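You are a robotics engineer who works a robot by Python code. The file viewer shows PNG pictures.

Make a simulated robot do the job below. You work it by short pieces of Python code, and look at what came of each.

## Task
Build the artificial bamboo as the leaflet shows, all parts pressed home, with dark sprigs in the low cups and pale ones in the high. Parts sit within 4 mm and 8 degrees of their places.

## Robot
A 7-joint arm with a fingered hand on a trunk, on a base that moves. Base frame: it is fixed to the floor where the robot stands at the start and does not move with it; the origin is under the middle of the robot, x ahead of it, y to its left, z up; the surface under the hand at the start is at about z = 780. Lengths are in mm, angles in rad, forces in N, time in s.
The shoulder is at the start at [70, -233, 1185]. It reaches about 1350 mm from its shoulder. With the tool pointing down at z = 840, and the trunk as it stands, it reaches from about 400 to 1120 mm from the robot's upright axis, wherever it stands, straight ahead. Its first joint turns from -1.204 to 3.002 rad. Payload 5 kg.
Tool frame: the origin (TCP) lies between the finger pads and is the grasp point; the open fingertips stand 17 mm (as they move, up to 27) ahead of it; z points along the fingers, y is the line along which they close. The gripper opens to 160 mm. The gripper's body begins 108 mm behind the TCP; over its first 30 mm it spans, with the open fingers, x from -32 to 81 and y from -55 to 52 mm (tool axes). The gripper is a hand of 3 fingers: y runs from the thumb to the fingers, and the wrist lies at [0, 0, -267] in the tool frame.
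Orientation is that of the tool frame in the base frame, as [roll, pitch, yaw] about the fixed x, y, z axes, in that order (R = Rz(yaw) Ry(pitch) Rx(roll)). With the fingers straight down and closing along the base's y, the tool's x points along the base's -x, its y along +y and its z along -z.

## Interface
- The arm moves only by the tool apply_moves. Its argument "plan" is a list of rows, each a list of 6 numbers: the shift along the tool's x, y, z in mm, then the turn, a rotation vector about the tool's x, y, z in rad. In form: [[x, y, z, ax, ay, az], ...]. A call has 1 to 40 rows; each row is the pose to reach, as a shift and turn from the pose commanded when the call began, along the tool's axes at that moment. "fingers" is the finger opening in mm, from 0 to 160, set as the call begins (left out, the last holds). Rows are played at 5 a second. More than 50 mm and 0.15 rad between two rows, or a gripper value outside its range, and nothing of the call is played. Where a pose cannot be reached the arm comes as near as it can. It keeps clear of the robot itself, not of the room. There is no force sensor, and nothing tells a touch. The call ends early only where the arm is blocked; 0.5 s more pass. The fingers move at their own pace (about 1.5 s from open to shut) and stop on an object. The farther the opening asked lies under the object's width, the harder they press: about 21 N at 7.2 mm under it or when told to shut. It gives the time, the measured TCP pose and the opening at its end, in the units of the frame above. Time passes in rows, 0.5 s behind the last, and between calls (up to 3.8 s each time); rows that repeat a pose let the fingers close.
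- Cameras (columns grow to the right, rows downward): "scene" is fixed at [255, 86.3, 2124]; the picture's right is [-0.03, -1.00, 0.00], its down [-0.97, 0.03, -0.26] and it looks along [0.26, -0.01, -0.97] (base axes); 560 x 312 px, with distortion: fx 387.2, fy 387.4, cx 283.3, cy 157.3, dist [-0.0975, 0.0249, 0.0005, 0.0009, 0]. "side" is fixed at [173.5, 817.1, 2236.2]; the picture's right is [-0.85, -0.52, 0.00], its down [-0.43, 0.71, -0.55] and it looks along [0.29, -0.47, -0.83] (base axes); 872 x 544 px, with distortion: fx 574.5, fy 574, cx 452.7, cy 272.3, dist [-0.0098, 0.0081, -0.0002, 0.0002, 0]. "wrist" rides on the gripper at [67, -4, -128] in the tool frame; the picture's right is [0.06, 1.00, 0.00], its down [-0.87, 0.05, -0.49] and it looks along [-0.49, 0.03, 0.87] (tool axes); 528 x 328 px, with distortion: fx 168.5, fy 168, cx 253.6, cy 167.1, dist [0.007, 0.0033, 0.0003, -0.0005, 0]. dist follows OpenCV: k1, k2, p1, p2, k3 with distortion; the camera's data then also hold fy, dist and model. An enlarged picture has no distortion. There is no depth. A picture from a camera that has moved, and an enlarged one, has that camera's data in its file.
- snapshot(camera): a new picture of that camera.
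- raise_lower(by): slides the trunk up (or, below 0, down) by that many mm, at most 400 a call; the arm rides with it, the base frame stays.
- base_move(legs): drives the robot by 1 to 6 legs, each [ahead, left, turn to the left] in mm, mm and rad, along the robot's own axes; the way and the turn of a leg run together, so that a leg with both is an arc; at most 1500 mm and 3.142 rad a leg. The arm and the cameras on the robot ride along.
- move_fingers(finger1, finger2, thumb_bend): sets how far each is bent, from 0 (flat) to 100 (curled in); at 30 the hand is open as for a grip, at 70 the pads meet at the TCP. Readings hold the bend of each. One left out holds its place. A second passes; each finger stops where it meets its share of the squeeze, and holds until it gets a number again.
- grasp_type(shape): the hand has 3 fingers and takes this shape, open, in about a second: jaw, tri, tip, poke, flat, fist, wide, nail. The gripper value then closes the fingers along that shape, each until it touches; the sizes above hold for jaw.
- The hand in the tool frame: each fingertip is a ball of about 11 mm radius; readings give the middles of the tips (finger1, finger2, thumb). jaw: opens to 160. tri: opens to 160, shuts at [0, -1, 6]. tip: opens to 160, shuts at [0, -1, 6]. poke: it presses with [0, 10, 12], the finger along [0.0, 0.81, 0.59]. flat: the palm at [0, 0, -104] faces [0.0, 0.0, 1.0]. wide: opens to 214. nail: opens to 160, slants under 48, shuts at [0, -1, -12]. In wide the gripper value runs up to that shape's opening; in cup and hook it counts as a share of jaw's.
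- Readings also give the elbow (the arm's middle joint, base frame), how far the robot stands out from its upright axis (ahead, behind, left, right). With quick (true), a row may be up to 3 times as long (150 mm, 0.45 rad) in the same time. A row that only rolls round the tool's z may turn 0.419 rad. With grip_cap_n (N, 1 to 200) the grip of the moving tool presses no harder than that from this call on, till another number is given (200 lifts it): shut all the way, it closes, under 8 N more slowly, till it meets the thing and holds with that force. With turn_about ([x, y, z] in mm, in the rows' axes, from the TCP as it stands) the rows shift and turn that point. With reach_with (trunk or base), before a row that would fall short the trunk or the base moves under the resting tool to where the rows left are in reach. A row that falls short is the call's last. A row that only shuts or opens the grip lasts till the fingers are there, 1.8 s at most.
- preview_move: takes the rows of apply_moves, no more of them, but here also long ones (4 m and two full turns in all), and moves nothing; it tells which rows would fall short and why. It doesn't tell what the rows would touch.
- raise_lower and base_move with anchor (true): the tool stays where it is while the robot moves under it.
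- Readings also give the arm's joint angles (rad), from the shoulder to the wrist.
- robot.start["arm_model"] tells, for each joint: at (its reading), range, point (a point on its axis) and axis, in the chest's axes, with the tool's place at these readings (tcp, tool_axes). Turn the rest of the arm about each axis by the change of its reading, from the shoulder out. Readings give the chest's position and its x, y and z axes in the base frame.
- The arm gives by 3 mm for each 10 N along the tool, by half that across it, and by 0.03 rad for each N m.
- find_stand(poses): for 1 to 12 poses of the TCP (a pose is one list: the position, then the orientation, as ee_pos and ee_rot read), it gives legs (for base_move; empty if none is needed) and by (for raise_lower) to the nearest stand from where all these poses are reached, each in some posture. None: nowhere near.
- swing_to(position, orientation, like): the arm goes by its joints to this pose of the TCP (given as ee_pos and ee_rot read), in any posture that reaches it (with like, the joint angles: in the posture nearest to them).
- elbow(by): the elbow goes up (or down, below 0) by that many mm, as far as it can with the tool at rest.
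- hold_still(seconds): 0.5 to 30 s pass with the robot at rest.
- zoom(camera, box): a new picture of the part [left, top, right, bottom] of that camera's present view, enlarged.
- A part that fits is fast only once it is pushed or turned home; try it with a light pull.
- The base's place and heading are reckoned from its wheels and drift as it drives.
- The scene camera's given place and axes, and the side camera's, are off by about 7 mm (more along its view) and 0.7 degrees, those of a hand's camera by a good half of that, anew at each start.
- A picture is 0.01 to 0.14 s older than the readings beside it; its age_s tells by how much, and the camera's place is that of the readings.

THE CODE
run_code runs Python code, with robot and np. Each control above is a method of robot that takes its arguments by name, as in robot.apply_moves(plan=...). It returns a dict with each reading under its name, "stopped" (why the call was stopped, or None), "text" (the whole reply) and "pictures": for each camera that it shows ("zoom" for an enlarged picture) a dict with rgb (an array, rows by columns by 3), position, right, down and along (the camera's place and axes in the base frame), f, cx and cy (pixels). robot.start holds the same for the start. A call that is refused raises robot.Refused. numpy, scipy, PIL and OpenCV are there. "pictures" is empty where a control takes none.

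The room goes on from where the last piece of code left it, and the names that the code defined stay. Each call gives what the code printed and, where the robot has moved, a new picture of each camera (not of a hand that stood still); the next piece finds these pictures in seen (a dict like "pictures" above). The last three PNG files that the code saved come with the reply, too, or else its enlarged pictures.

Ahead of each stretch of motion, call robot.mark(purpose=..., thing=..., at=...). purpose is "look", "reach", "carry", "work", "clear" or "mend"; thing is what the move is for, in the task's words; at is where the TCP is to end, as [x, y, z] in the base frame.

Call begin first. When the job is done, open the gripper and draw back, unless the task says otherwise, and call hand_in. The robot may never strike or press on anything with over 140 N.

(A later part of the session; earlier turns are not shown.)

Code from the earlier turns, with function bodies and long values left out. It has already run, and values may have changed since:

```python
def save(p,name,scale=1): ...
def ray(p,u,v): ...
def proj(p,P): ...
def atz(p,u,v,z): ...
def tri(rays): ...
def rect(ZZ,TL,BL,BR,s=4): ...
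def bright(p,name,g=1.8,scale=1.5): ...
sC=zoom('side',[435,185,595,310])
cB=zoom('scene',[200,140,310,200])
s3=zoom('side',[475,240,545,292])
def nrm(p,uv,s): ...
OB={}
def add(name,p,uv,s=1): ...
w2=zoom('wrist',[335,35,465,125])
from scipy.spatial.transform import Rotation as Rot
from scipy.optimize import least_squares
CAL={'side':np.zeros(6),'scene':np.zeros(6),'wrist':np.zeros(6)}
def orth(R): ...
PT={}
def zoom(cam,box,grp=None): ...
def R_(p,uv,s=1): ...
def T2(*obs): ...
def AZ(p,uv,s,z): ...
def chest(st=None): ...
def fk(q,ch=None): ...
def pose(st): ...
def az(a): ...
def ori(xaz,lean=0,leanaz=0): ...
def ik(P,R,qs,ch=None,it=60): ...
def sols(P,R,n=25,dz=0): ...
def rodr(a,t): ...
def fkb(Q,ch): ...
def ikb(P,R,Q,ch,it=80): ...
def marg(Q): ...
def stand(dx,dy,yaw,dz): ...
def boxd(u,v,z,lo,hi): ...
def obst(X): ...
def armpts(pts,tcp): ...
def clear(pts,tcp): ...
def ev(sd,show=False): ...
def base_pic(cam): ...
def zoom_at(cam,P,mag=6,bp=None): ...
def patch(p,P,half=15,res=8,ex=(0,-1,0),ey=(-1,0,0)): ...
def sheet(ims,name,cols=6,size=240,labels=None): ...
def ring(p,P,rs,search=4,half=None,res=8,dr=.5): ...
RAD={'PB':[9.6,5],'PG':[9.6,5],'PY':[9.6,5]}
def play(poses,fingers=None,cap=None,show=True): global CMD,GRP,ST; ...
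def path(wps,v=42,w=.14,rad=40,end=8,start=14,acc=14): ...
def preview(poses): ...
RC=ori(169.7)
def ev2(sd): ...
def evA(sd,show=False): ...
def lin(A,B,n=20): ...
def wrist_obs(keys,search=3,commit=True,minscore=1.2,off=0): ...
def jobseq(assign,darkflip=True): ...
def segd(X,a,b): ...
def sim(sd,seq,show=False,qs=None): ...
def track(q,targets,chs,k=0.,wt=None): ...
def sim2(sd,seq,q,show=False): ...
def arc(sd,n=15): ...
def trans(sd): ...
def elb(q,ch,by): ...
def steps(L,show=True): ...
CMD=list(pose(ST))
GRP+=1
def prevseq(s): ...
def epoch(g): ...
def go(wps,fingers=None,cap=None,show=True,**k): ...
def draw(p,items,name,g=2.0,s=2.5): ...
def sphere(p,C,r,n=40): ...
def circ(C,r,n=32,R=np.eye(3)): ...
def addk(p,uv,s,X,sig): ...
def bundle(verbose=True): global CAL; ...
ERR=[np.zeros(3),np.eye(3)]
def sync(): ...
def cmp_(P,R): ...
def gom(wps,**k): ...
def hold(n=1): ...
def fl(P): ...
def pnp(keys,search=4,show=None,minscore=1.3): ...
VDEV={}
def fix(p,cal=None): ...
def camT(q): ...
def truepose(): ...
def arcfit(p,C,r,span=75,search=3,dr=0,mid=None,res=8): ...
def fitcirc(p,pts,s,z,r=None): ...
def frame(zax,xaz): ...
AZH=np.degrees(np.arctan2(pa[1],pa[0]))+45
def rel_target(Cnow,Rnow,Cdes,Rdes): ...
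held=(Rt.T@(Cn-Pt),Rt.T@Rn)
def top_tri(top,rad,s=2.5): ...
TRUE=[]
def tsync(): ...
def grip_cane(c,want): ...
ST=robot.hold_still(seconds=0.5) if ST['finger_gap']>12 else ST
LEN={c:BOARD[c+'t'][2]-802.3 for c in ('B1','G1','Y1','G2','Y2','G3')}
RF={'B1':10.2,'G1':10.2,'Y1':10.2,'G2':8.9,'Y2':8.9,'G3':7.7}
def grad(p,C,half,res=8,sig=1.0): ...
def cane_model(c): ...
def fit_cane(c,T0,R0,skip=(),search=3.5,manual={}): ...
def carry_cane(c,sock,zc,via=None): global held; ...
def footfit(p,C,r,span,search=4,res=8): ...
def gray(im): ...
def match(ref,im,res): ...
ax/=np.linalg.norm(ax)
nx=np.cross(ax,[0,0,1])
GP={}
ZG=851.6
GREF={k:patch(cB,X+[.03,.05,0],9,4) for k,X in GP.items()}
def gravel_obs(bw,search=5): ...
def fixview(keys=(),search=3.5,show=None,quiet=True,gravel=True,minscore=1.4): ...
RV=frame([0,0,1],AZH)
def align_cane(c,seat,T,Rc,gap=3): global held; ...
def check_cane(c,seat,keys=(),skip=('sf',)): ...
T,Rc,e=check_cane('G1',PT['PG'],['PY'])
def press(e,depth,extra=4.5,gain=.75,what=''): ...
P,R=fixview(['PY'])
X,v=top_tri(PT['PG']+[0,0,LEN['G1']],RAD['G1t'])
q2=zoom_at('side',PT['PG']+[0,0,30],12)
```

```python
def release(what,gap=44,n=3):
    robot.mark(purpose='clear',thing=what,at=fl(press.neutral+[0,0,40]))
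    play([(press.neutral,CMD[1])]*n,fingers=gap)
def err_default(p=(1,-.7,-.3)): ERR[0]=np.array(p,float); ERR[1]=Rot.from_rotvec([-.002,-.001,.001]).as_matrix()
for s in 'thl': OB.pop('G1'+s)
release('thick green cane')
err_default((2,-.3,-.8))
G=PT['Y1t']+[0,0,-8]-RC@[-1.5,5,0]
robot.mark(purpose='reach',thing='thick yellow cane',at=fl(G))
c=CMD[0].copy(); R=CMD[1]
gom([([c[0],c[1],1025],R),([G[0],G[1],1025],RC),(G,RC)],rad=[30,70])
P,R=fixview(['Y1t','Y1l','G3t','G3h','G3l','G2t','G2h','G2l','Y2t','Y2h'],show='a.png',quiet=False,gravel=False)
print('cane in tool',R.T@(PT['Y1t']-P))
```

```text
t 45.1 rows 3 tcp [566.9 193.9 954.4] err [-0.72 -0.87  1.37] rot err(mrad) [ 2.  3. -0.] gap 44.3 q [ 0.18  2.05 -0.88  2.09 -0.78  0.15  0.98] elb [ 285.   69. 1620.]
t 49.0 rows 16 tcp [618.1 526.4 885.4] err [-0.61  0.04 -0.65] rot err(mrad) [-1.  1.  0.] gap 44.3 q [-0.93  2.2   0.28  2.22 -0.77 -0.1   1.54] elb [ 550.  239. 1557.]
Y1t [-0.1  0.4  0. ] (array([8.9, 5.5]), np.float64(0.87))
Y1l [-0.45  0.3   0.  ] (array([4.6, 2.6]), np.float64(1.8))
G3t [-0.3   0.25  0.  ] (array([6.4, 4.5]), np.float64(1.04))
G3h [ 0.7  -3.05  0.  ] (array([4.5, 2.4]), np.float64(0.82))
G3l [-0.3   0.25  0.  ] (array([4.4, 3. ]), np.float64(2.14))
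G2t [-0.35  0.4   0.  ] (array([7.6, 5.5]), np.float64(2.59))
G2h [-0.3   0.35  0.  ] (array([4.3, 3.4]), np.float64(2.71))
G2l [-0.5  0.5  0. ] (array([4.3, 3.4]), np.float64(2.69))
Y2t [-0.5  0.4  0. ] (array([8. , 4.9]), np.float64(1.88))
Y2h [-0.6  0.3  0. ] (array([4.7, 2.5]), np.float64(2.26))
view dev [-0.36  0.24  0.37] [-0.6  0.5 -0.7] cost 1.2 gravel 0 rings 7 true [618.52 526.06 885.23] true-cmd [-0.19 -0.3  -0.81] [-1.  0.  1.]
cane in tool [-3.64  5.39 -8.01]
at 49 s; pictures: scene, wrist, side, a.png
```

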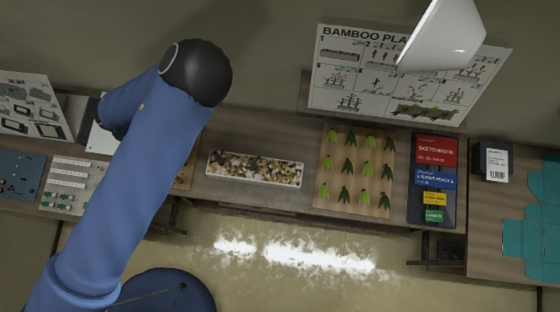

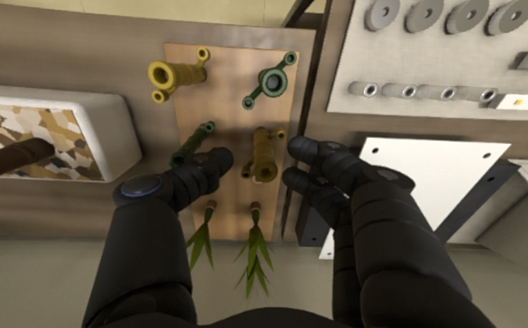

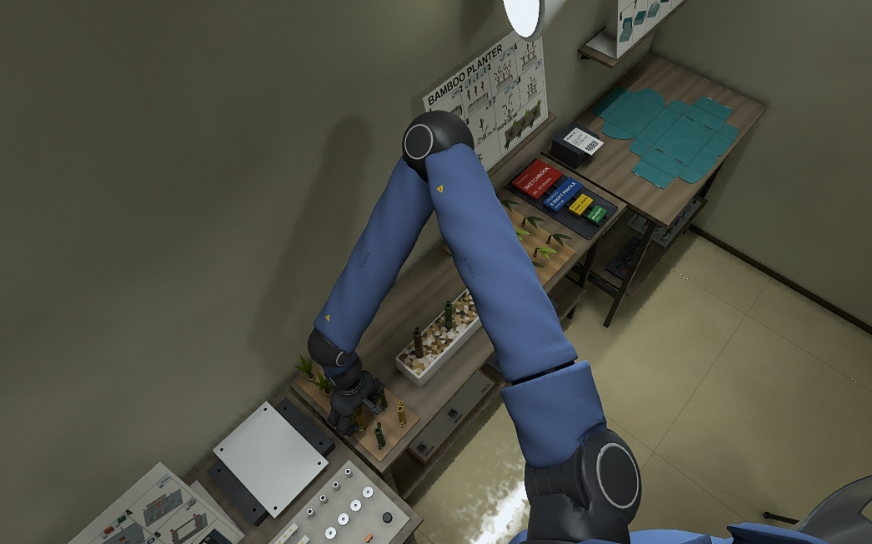

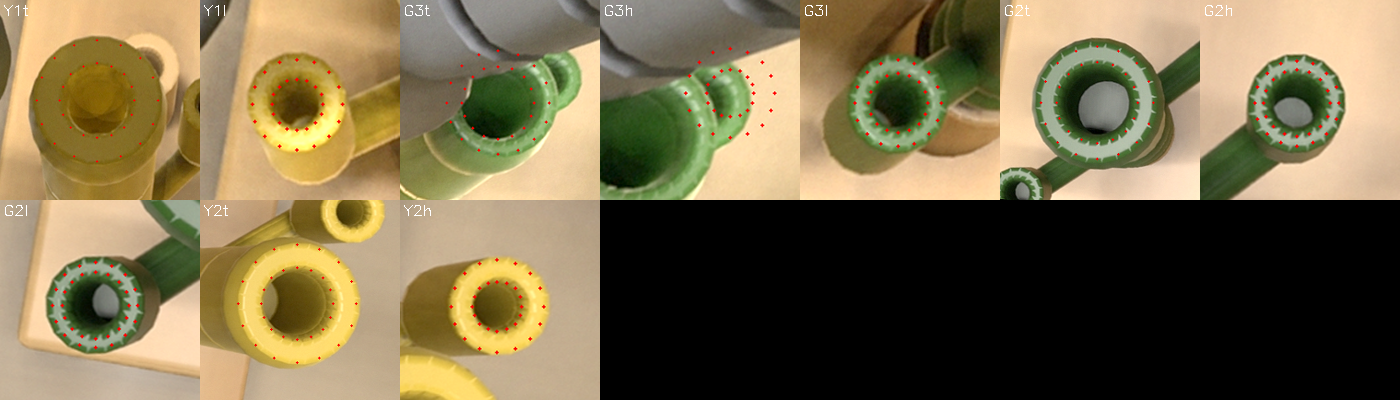

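```python
def grip_cane(c,want,gain=.8):
    P,R=truepose(); e=R.T@(PT[c+'t']-P)-np.array(want); e[2]=0
    t=(CMD[0]+gain*R@e,CMD[1]); play([t]*7,fingers=0); print(ST['fingertips'])
grip_cane('Y1',[-1.7,5,0])
assert 3<ST['finger_gap']<12
P,R=fixview(['G2t','G2h','G2l','Y2t','Y2h','G3l'],gravel=False)
Q,uv,v=ring(zoom_at('wrist',PT['Y1t']),PT['Y1t'],RAD['Y1t'],3.5); topT=R.T@(Q-P); print(Q-PT['Y1t'],topT,ring.last); sheet([v],'c.png',1,300)
def carry_cane(c,seat,zc,via=None,lift=10):
    global held
    P,R=truepose(); tsync(); held=(np.array([-1.7,5.3,topT[2]-1]),R.T@RV)
    RB=RV@held[1].T; H=seat+[0,0,LEN[c]+14+lift]-RB@held[0]
    robot.mark(purpose='carry',thing={'B':'brown','G':'green','Y':'yellow'}[c[0]]+' cane',at=fl(H-[0,0,24]))
    W=[([P[0],P[1],P[2]+25],R),([P[0],P[1],zc],R)]+[([*v,zc],RB) for v in (via or [])]+[([H[0],H[1],max(zc,H[2]+15)],RB),(H,RB)]
    gom(W,rad=[1,45]+[50]*len(via or [])+[30],start=10)
carry_cane('Y1',PT['PY'],1000,via=[(670,340),(632,130)])
P,R=fixview()
T,Rc=fit_cane('Y1',P+R@held[0],R@held[1],skip=('sf',),search=4)
```

```text
t 50.9 rows 7 tcp [620.4 526.  885.1] err [ 0.1  -0.39 -0.95] rot err(mrad) [1. 1. 0.] gap 7.3 q [-0.92  2.2   0.28  2.21 -0.77 -0.1   1.53] elb [ 550.  239. 1557.]
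[[14.9, 13.1, 5.9], [-14.9, 14.0, 5.3], [-0.5, -14.1, 3.5]]
view dev [0.51 0.58 0.63] [ 0.5  1.  -1. ] cost 1.2 gravel 0 rings 6 true [621.22 526.57 884.81] true-cmd [ 0.92  0.18 -1.24] [1. 1. 2.]
[ 0.45 -0.45  0.  ] [-1.59  4.07 -8.43] (array([9.4, 5.4]), np.float64(0.87))
t 55.0 rows 18 tcp [544.5  81.5 974.4] err [-0.51  1.85  1.14] rot err(mrad) [-2.  2. -1.] gap 6.4 q [ 0.21  2.15 -1.07  1.99 -0.63  0.24  0.7 ] elb [ 253.   86. 1663.]
view dev [-1.51  1.17  0.81] [-0.3 -2.7 -0.2] cost 16.4 gravel 10 rings 0 true [545.72  79.43 974.27] true-cmd [ 0.71 -0.22  1.01] [-5.  2. -2.]
resid {'wt': 0.36, 'wl': 0.92, 'wf': 0.36, 'st': 0.07, 'sl': 0.78} top [547.37  85.77 983.94] foot [544.76  81.64 896.43] tilt [1.71 2.7 ] yaw -60.0
at 55 s; pictures: scene, wrist, side, c.png, a.png
```

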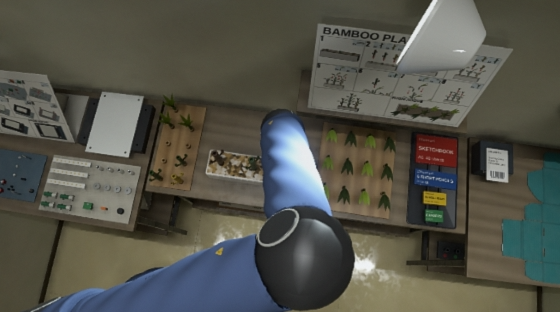

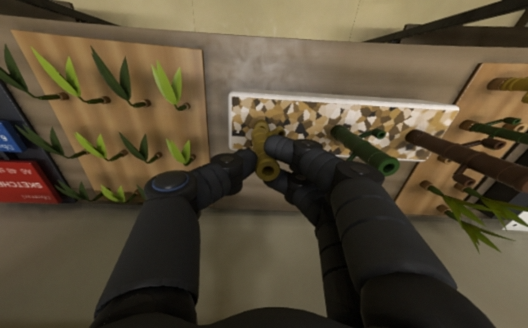

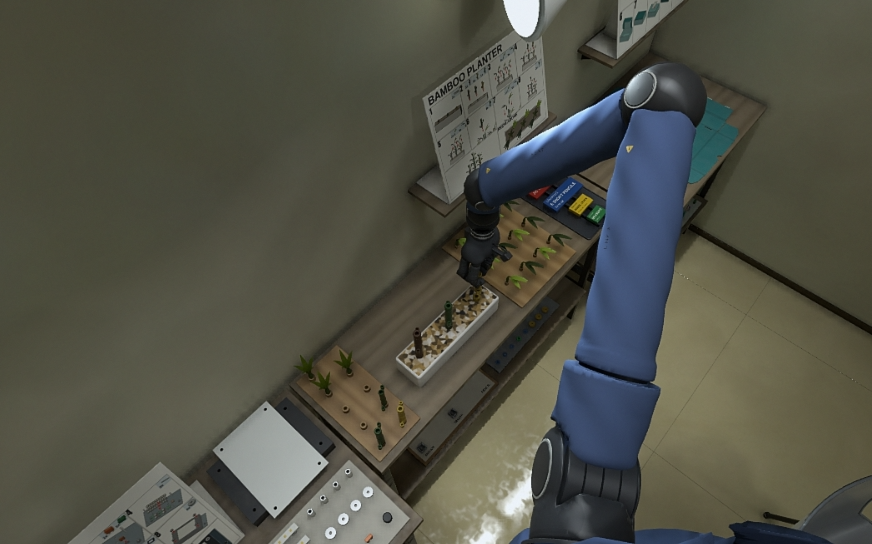

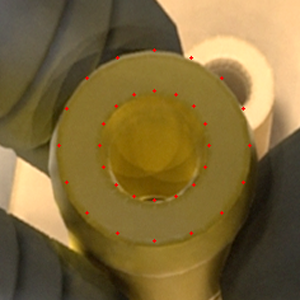

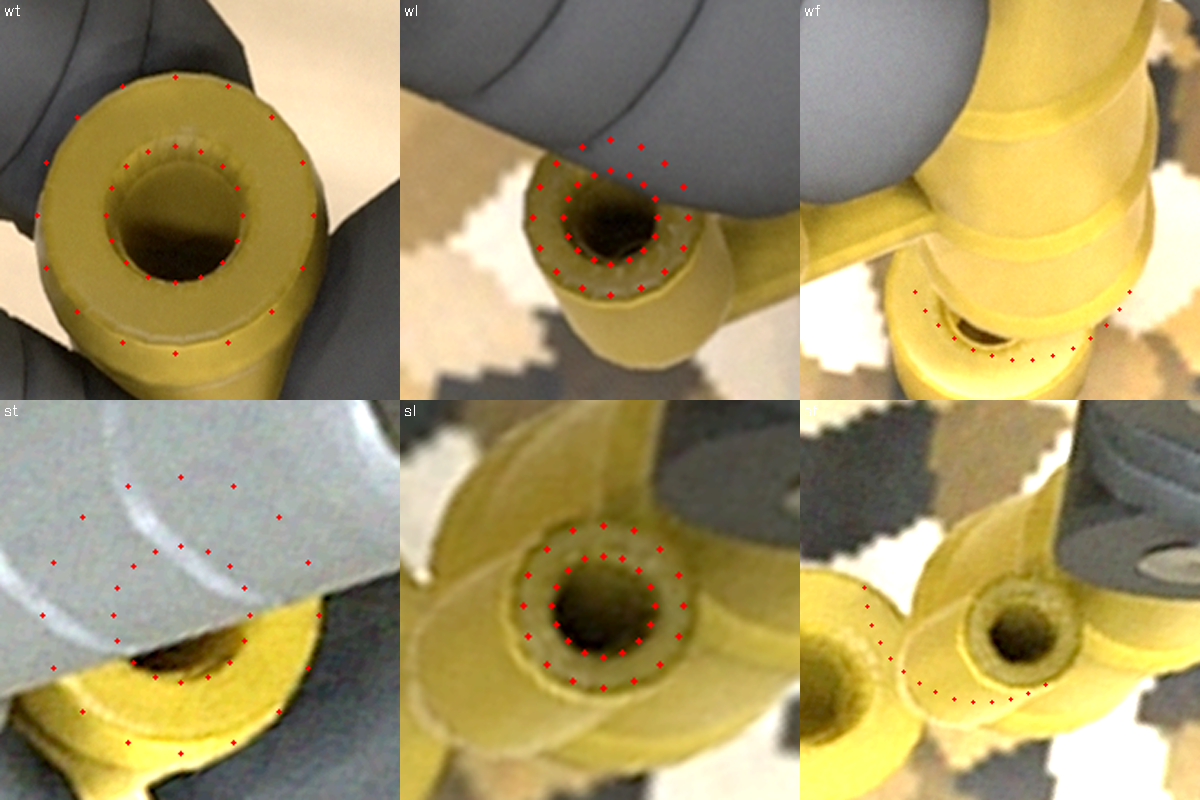

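```python
def fit_cane(c,T0,R0,skip=(),search=3.5,manual={},local=False):
    Mo=cane_model(c); bw=base_pic('wrist'); bs=base_pic('side'); obs={}; ims=[];lb=[]
    for cam,bp in (('wrist',bw),('side',bs)):
        for k in 'tlf':
            X=T0+R0@Mo[k]; p=zoom_at(cam,X,6 if cam=='wrist' else 8,bp); nm=cam[0]+k
            if nm in manual: X=fit_cane.Q[nm]+manual[nm]
            loc=local or nm in manual
            if k=='f':
                sp=(-60,60) if cam=='wrist' else (-95,25)
                Q,uv,v=arcfit(p,X,RF[c],sp,.7) if loc else footfit(p,X,RF[c],sp,search)
            else:
                rs=RAD[c+k]
                if k=='t': rs=[RF[c]-1.25,5.3]
                Q,uv,v=ring(p,X,rs,.3 if nm in manual else (search if k=='l' else 2.5),dr=.2 if k=='t' else .5)
            ims.append(v); lb.append(nm); fit_cane.N[nm]=Q
            if nm not in skip: obs[nm]=(ray(fix(p),*uv),Mo[k])
    sheet(ims,'a.png',3,400,lb); fit_cane.Q=dict(fit_cane.N)
    def res(x):
        R=Rot.from_rotvec(x[3:]).as_matrix()@R0
        return np.concatenate([np.cross(T0+x[:3]+R@m-o,d)/.25 for (o,d),m in obs.values()]+[x/[3,3,1.5,.05,.05,.1]])
    s=least_squares(res,np.zeros(6),loss='soft_l1',x_scale=[1,1,1,.01,.01,.03]); x=s.x
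    T=T0+x[:3]; R=Rot.from_rotvec(x[3:]).as_matrix()@R0
    print('resid',{k:round(float(np.linalg.norm(s.fun[3*i:3*i+3]))*.25,2) for i,k in enumerate(obs)},'top',T,'foot',T+R@Mo['f'],'tilt',np.degrees(R[:2,2]),'yaw',round(np.degrees(np.arctan2(R[1,0],R[0,0])),1))
    return T,R
fit_cane.N={}
fit_cane.Q={'wf':np.array([544.76,81.64,896.43]),'wt':T.copy()}
T,Rc=fit_cane('Y1',T,Rc,skip=('sf','st'),search=2,manual={'wf':np.array([1.8,-.95,0]),'wt':np.array([.6,-.3,0])})
```

```text
resid {'wt': 0.08, 'wl': 0.18, 'wf': 0.07, 'sl': 0.28} top [548.03  86.01 983.59] foot [546.41  80.92 896.11] tilt [1.06 3.32] yaw -57.8
at 55 s; pictures: a.png
```

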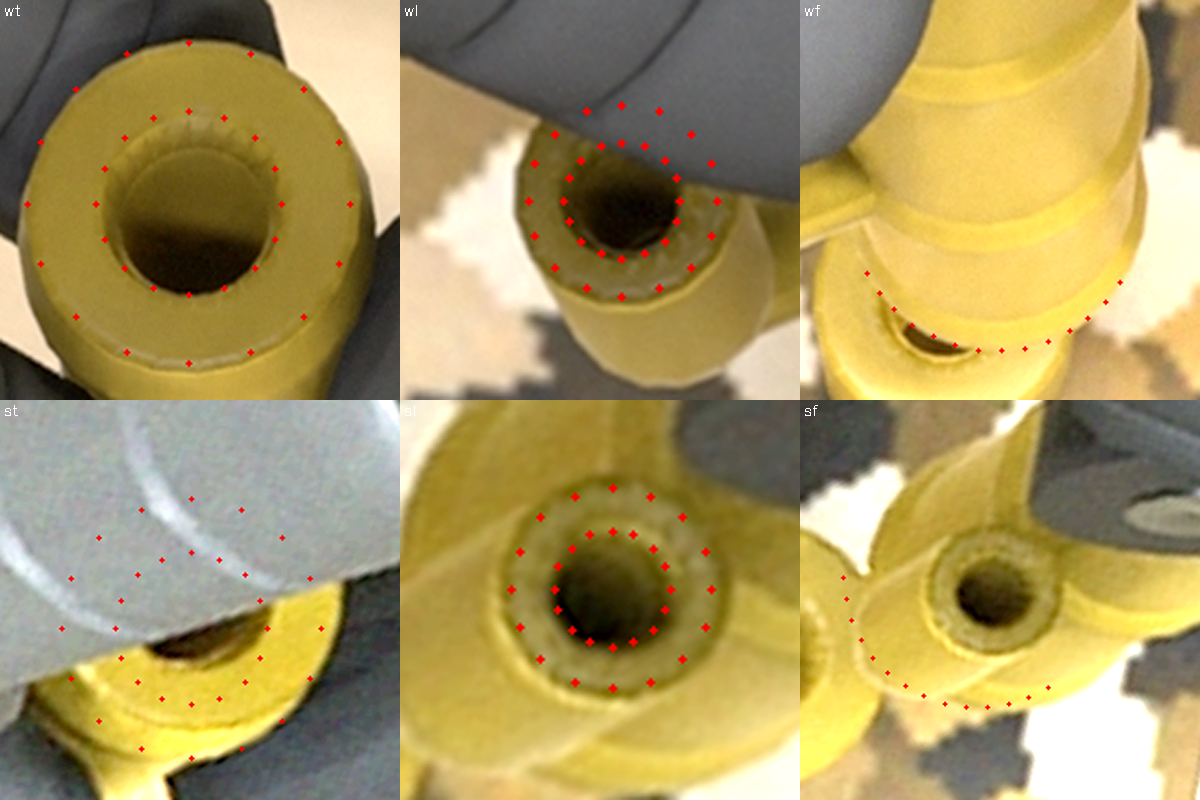

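```python
align_cane('Y1',PT['PY'],T,Rc)
def check_cane(c,seat,keys=(),skip=('sf','st')):
    P,R=fixview(keys); T,Rc=fit_cane(c,P+R@held[0],R@held[1],skip=skip,search=1.5,local=True)
    tip=T+Rc@[0,0,-LEN[c]-12]; print('peg tip - seat',tip-seat); return T,Rc,tip-seat
T,Rc,e=check_cane('Y1',PT['PY'])
```

```text
t 55.8 rows 2 tcp [544.9  80.8 965.7] err [-1.07  1.98  1.97] rot err(mrad) [-1. -1. -3.] gap 6.3 q [ 0.24  2.15 -1.12  1.97 -0.57  0.28  0.64] elb [ 248.   80. 1655.]
view dev [-1.2   0.15  0.52] [-0.6 -1.9 -1.5] cost 1.3 gravel 9 rings 0 true [545.26  79.32 965.28] true-cmd [-0.71  0.49  1.54] [-3. -2. -3.]
resid {'wt': 0.2, 'wl': 0.32, 'wf': 0.2, 'sl': 0.19} top [548.17  84.56 974.85] foot [548.15  84.66 887.2 ] tilt [ 0.01 -0.06] yaw -56.0
peg tip - seat [-0.43 -0.03  5.38]
at 56 s; pictures: scene, wrist, side, a.png
```

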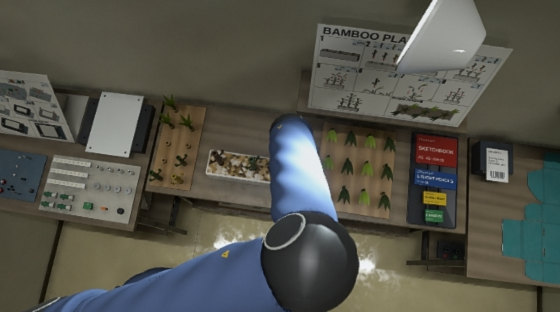

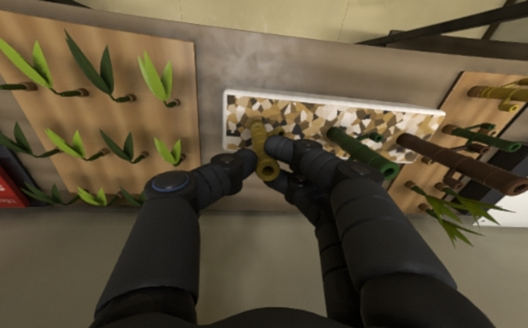

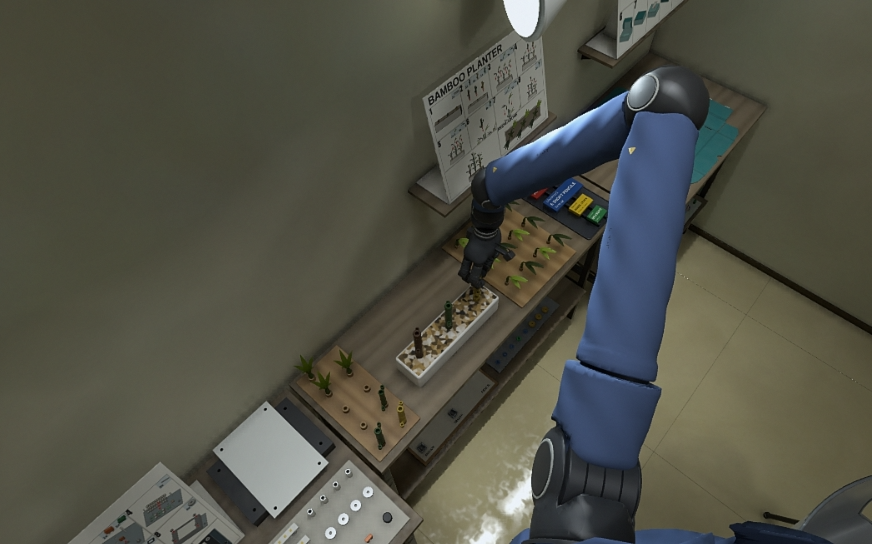

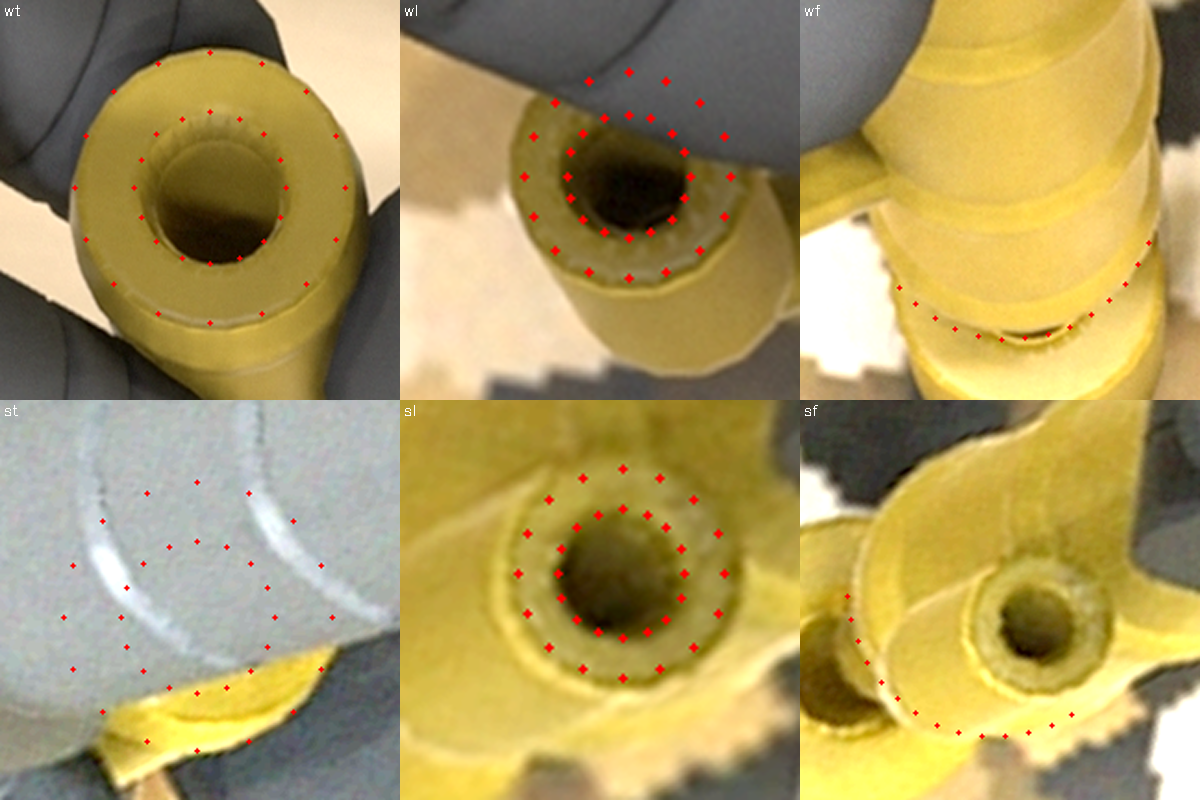

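```python
e[:2]=0
press(e,e[2]+12,what='thick yellow cane: press into the planter')
P,R=fixview(); print('moved',P-press.P0)
T,Rc=fit_cane('Y1',PT['PY']+[0,0,LEN['Y1']],RV,skip=('sf','st'),search=1.5,local=True); print('top - wanted',T-PT['PY']-[0,0,LEN['Y1']])
q2=zoom_at('side',PT['PY']+[0,0,30],12); draw(q2,[],'b.png',2.5,1.2)
```

```text
t 57.4 rows 7 tcp [544.9  79.1 947.6] err [-1.07  0.28  5.75] rot err(mrad) [-0. -6. -2.] gap 6.3 q [ 0.23  2.12 -1.14  1.95 -0.56  0.26  0.63] elb [ 255.   74. 1642.]
view dev [-0.87  1.36  1.12] [-1.9 -3.3 -0.8] cost 12.3 gravel 9 rings 0 true [546.77  77.61 947.36] true-cmd [ 0.8  -1.21  5.5 ] [-4. -7. -3.]
moved [  1.51  -1.7  -17.92]
resid {'wt': 0.1, 'wl': 0.1, 'wf': 0.09, 'sl': 0.14} top [548.81  85.05 957.68] foot [548.25  84.62 870.03] tilt [0.36 0.28] yaw -56.0
top - wanted [0.23 0.34 0.21]
at 57 s; pictures: scene, wrist, side, a.png, b.png
```

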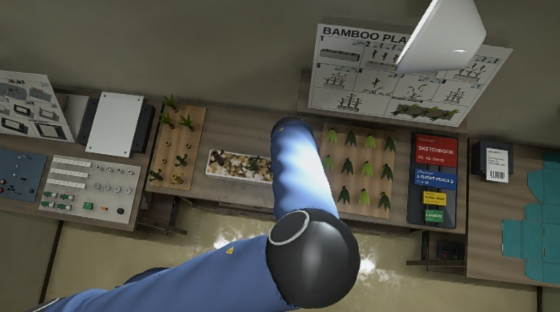

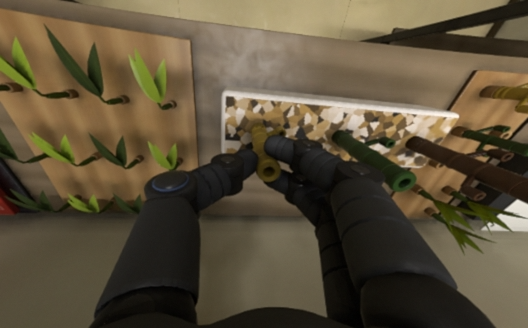

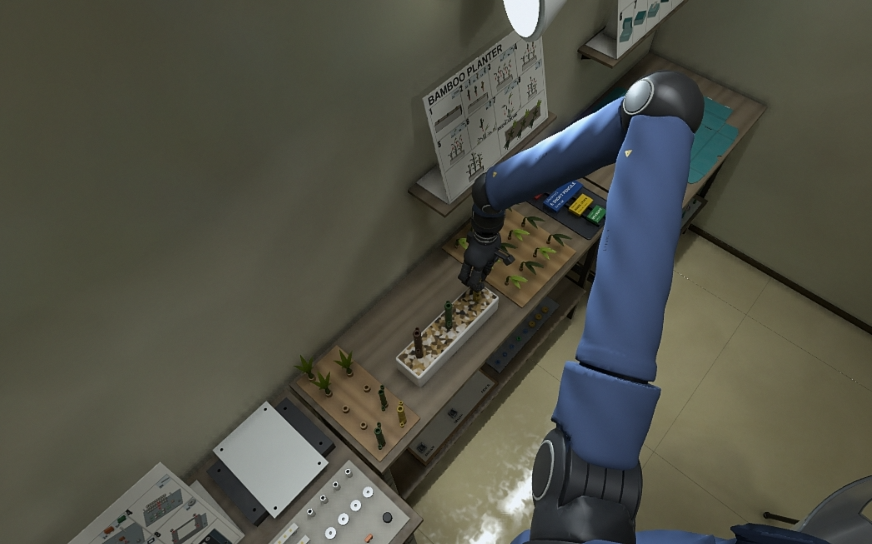

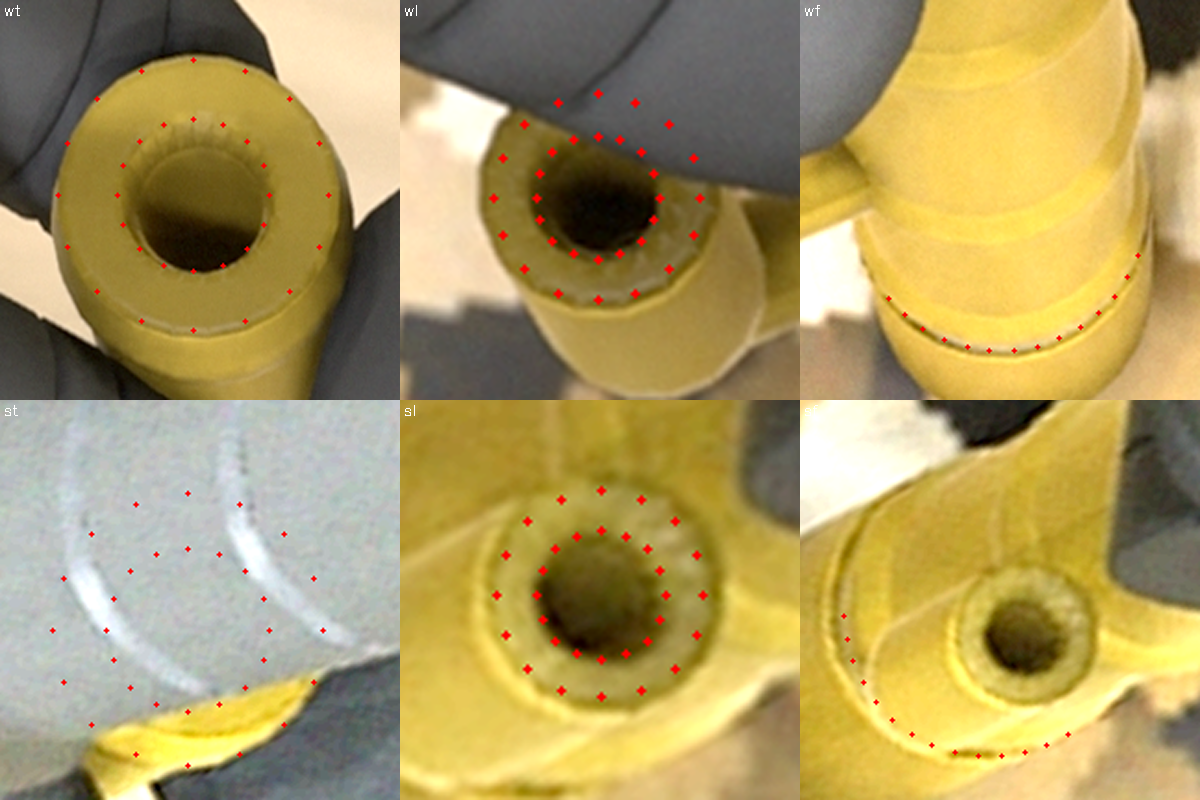

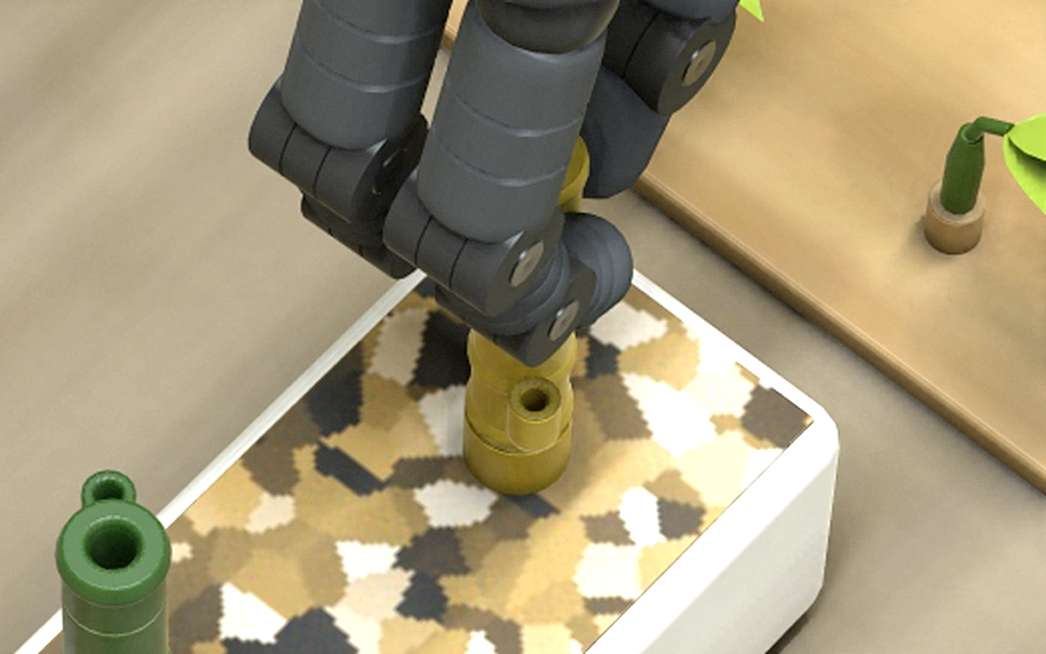

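```python
for s in 'thl': OB.pop('Y1'+s)
h0=T2((s3,(606,657),1.5),(w2,(806,656),2.5))[0]; print(h0)
base=AZ(s3,(601,688),1.5,786.3); print(base)
bs=base_pic('side'); bw=base_pic('wrist'); ims=[];lb=[]; HB={}
U=nx if nx[0]>0 else -nx; V=ax
for r_ in range(3):
  for c_ in range(4):
    X=base+U*100.2*r_-V*67.6*c_
    Q,uv,v=arcfit(sC,X,6.25,70,2.5); ims.append(v); lb.append(f'{r_}{c_}'); HB[(r_,c_)]=Q; print(r_,c_,Q,Q-X,arcfit.last)
sheet(ims,'a.png',6,220,lb)
A=np.array([[1,r_,c_] for r_,c_ in HB]); co=np.linalg.lstsq(A,np.array(list(HB.values())),rcond=None)[0]; print(co,np.abs(A@co-np.array(list(HB.values()))).max(0))
wq=zoom_at('wrist',HB[(0,0)]+[-10,-30,25],5,bw)
it=[]
for k in ((0,0),(0,1),(0,2)):
    X=HB[k]; it+=[(circ(X,6.25),(255,0,0)),(circ(X+[0,0,12],6.25),(0,0,255)),(circ(X+[0,0,40],2.5),(255,0,255))]
draw(wq,it,'b.png',1.6); draw(s3,it,'c.png',2,1.5)
```

```text
[513.03 -40.06 800.29]
[514.65 -41.81 786.3 ]
0 0 [515.35 -42.41 786.3 ] [ 0.7 -0.6  0. ] (6.25, np.float64(0.97))
0 1 [ 502.28 -109.34  786.25] [ 0.1 -1.1  0. ] (6.25, np.float64(0.93))
0 2 [ 489.01 -176.38  786.19] [-0.7 -1.7  0. ] (6.25, np.float64(0.94))
0 3 [ 475.94 -243.42  786.14] [-1.3 -2.3  0. ] (6.25, np.float64(0.96))
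1 0 [613.83 -61.79 786.3 ] [ 0.7 -1.5  0. ] (6.25, np.float64(0.87))
1 1 [ 600.76 -128.73  786.25] [ 0.1 -2.   0. ] (6.25, np.float64(0.83))
1 2 [ 587.59 -195.67  786.19] [-0.6 -2.5  0. ] (6.25, np.float64(0.84))
1 3 [ 574.42 -262.11  786.14] [-1.3 -2.5  0. ] (6.25, np.float64(0.64))
2 0 [712.41 -80.98 786.3 ] [ 0.8 -2.2  0. ] (6.25, np.float64(0.69))
2 1 [ 699.24 -147.72  786.25] [ 0.1 -2.5  0. ] (6.25, np.float64(0.63))
2 2 [ 686.57 -214.16  786.19] [-0.1 -2.5  0. ] (6.25, np.float64(0.52))
2 3 [ 673.4  -280.6   786.14] [-0.8 -2.5  0. ] (6.25, np.float64(0.38))
[[515.23 -42.79 786.3 ]
 [ 98.63 -18.99  -0.  ]
 [-13.09 -66.78  -0.05]] [0.25 0.5  0.  ]
at 57 s; pictures: a.png, b.png, c.png
```

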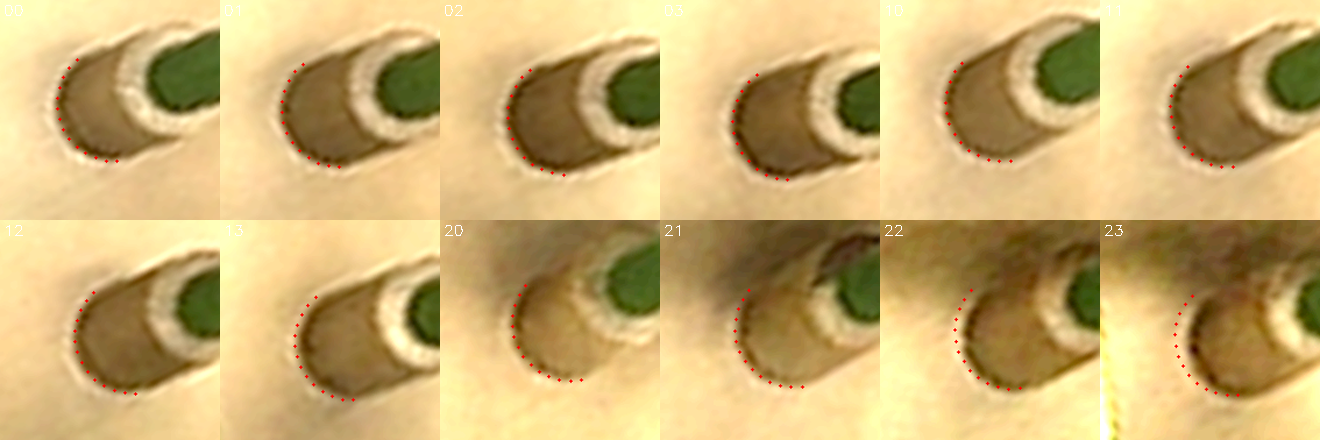

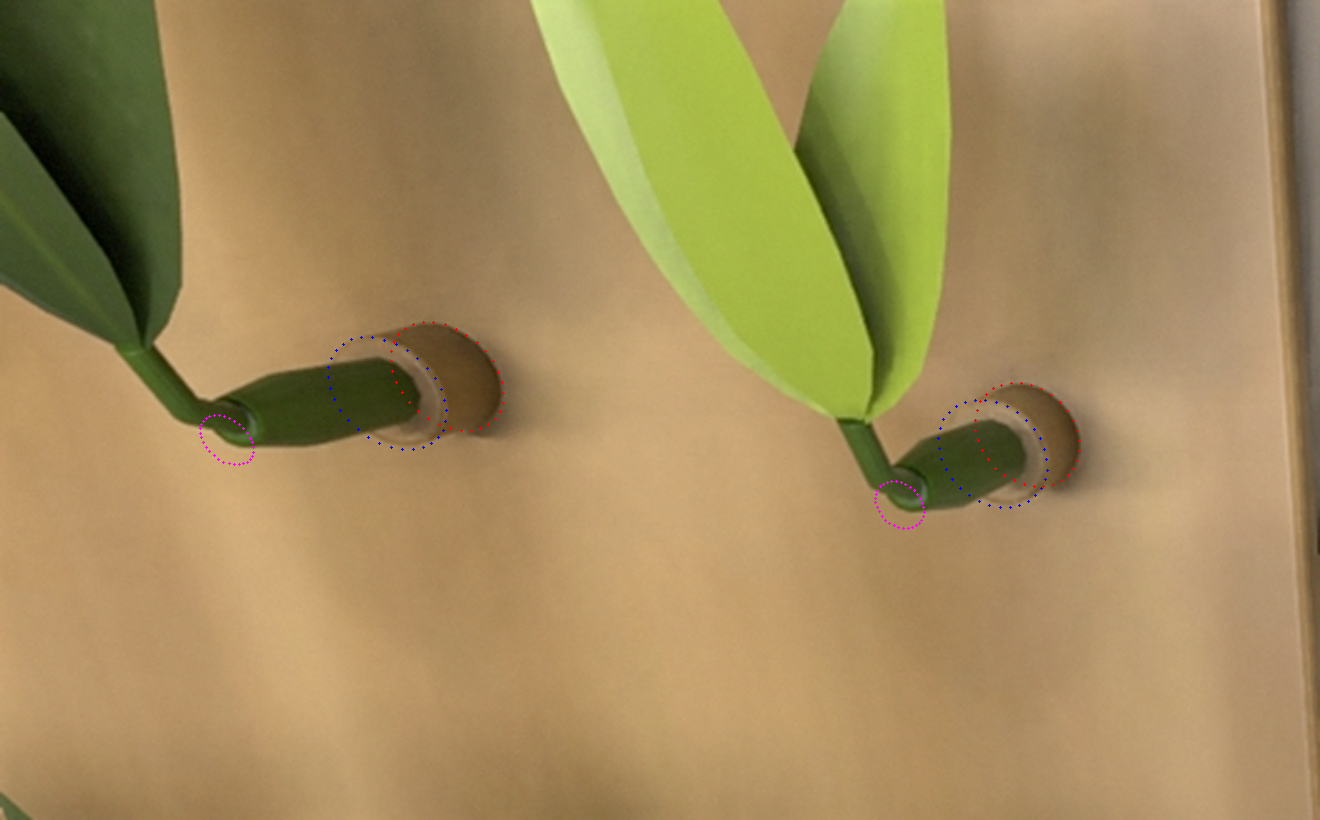

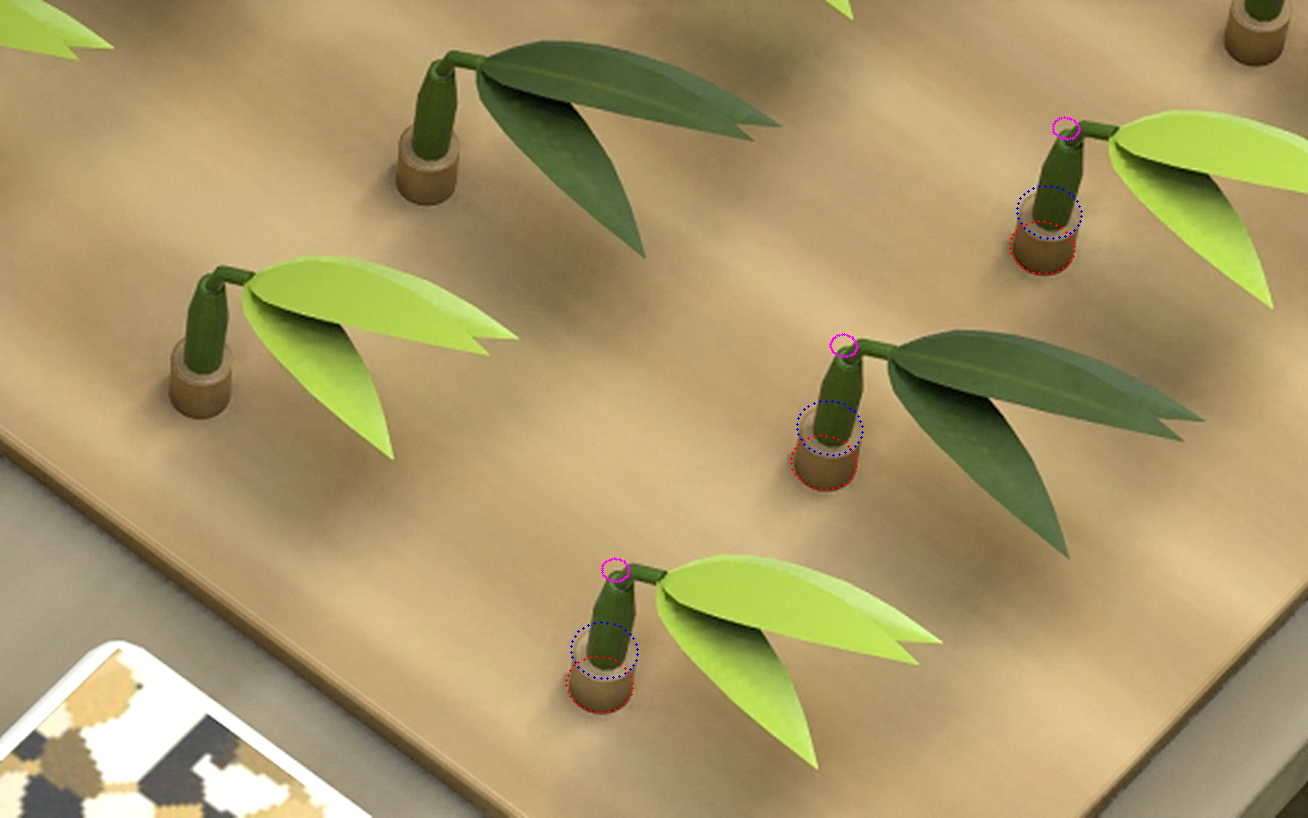

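```python
HT={(r_,c_):np.array([515.35,-42.41,797.3])+r_*np.array([98.52,-19.33,0])+c_*np.array([-13.15,-67.0,0]) for r_ in range(3) for c_ in range(4)}
AZL=168.9
release('thick yellow cane')
err_default((0,0,.8))
RS=ori(AZL); c=CMD[0].copy()
robot.mark(purpose='reach',thing='pale sprig',at=fl(HT[(0,0)]+[0,0,17]))
H=HT[(0,0)]+[0,0,125]
gom([([c[0],c[1],1000],CMD[1]),([H[0],H[1],1000],RS),(H,RS)],rad=[25,55])
ST=robot.grasp_type(shape='tip'); GRP+=1; print(ST['text'])
```

```text
t 58.4 rows 3 tcp [545.8  79.2 946.7] err [-0.17  0.38  0.35] rot err(mrad) [-1. -5. -1.] gap 44.7 q [ 0.23  2.12 -1.13  1.96 -0.56  0.26  0.64] elb [ 254.   74. 1641.]
t 60.6 rows 9 tcp [514.6 -41.5 922.2] err [-0.75  0.91  0.7 ] rot err(mrad) [-2. -2. -2.] gap 45.0 q [ 0.24  2.09 -1.29  1.78 -0.51  0.31  0.55] elb [ 256.   64. 1625.]
t: 61.5
ee_pos: [514.7, -41.4, 922.5]
ee_rot: [3.141, 0.001, 2.945]
finger_gap: 150.5
shape: tip
bend: [31.0, 31.0, 33.0]
fingertips: [[15.6, 89.2, 7.2], [-15.4, 88.9, 6.9], [-0.1, -90.2, 4.8]]
joint angles: [0.243, 2.089, -1.288, 1.782, -0.513, 0.312, 0.545]
elbow: [256.2, 63.9, 1625.2]
trunk travel left (down, up): [-774.0, 166.0]
robot x, y, heading: [-35.0, 745.9, 0.368]
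stands out: [303.0, 280.0, 280.0, 1029.0]
chest position: [-27.3, 739.5, 1381.9]
chest axes: [[0.9327, 0.3607, -0.0009], [-0.3607, 0.9327, 0.0069], [0.0033, -0.0061, 1.0]]
at 62 s; pictures: scene, wrist, side
```

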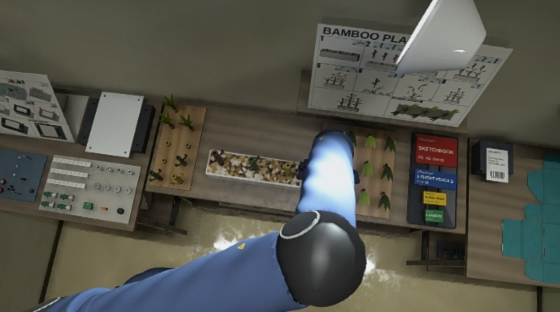

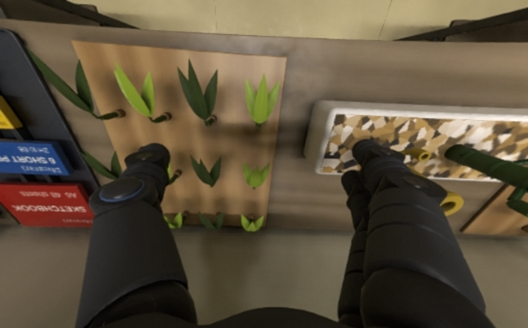

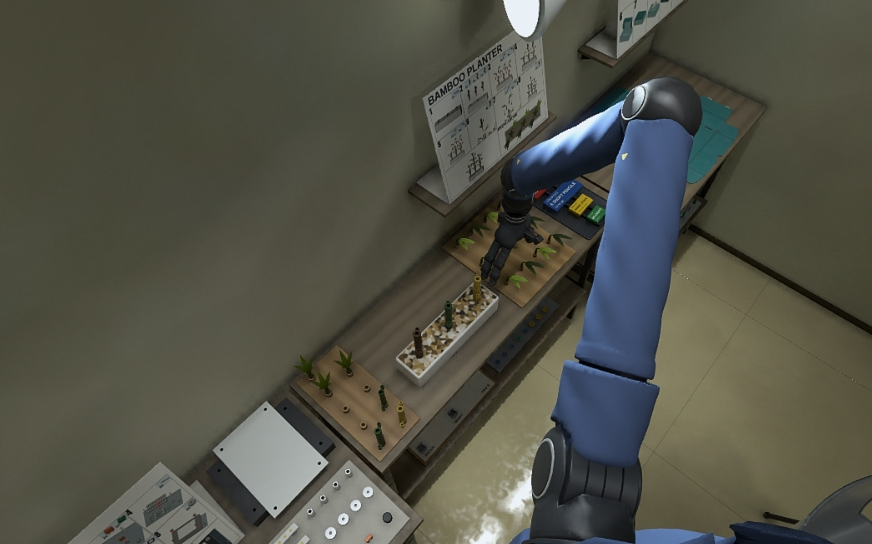

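```python
H=HT[(0,0)]+[0,0,72]
play([(CMD[0]+(H-ERR[0]-CMD[0])*f,CMD[1]) for f in (.03,.1,.25,.45,.65,.85,1,1)],fingers=24); print(ST['fingertips'],ST['bend'])
P,R=fixview()
q=zoom('wrist',[190,95,340,205]); draw(q,[(sphere(q,P+R@np.array(t),10),(255,0,0)) for t in ST['fingertips']],'a.png',2.5)
q=zoom_at('side',P+[0,0,20],8); draw(q,[],'b.png',2.5,1.5)
```

```text
t 63.7 rows 8 tcp [514.2 -41.5 868.3] err [-1.15  0.91 -0.2 ] rot err(mrad) [-2. -2. -2.] gap 34.7 q [ 0.24  2.01 -1.32  1.74 -0.48  0.27  0.54] elb [ 272.   56. 1586.]
[[14.8, 23.2, 6.8], [-15.2, 24.0, 7.5], [-0.1, -34.9, 5.4]] [63.0, 63.0, 59.0]
view dev [-1.08  0.47  1.36] [-0.6 -1.7 -0.2] cost 1.7 gravel 4 rings 0 true [515.17 -42.98 867.38] true-cmd [-0.18 -0.57 -1.12] [-3. -2. -3.]
at 64 s; pictures: scene, wrist, side, a.png, b.png
```

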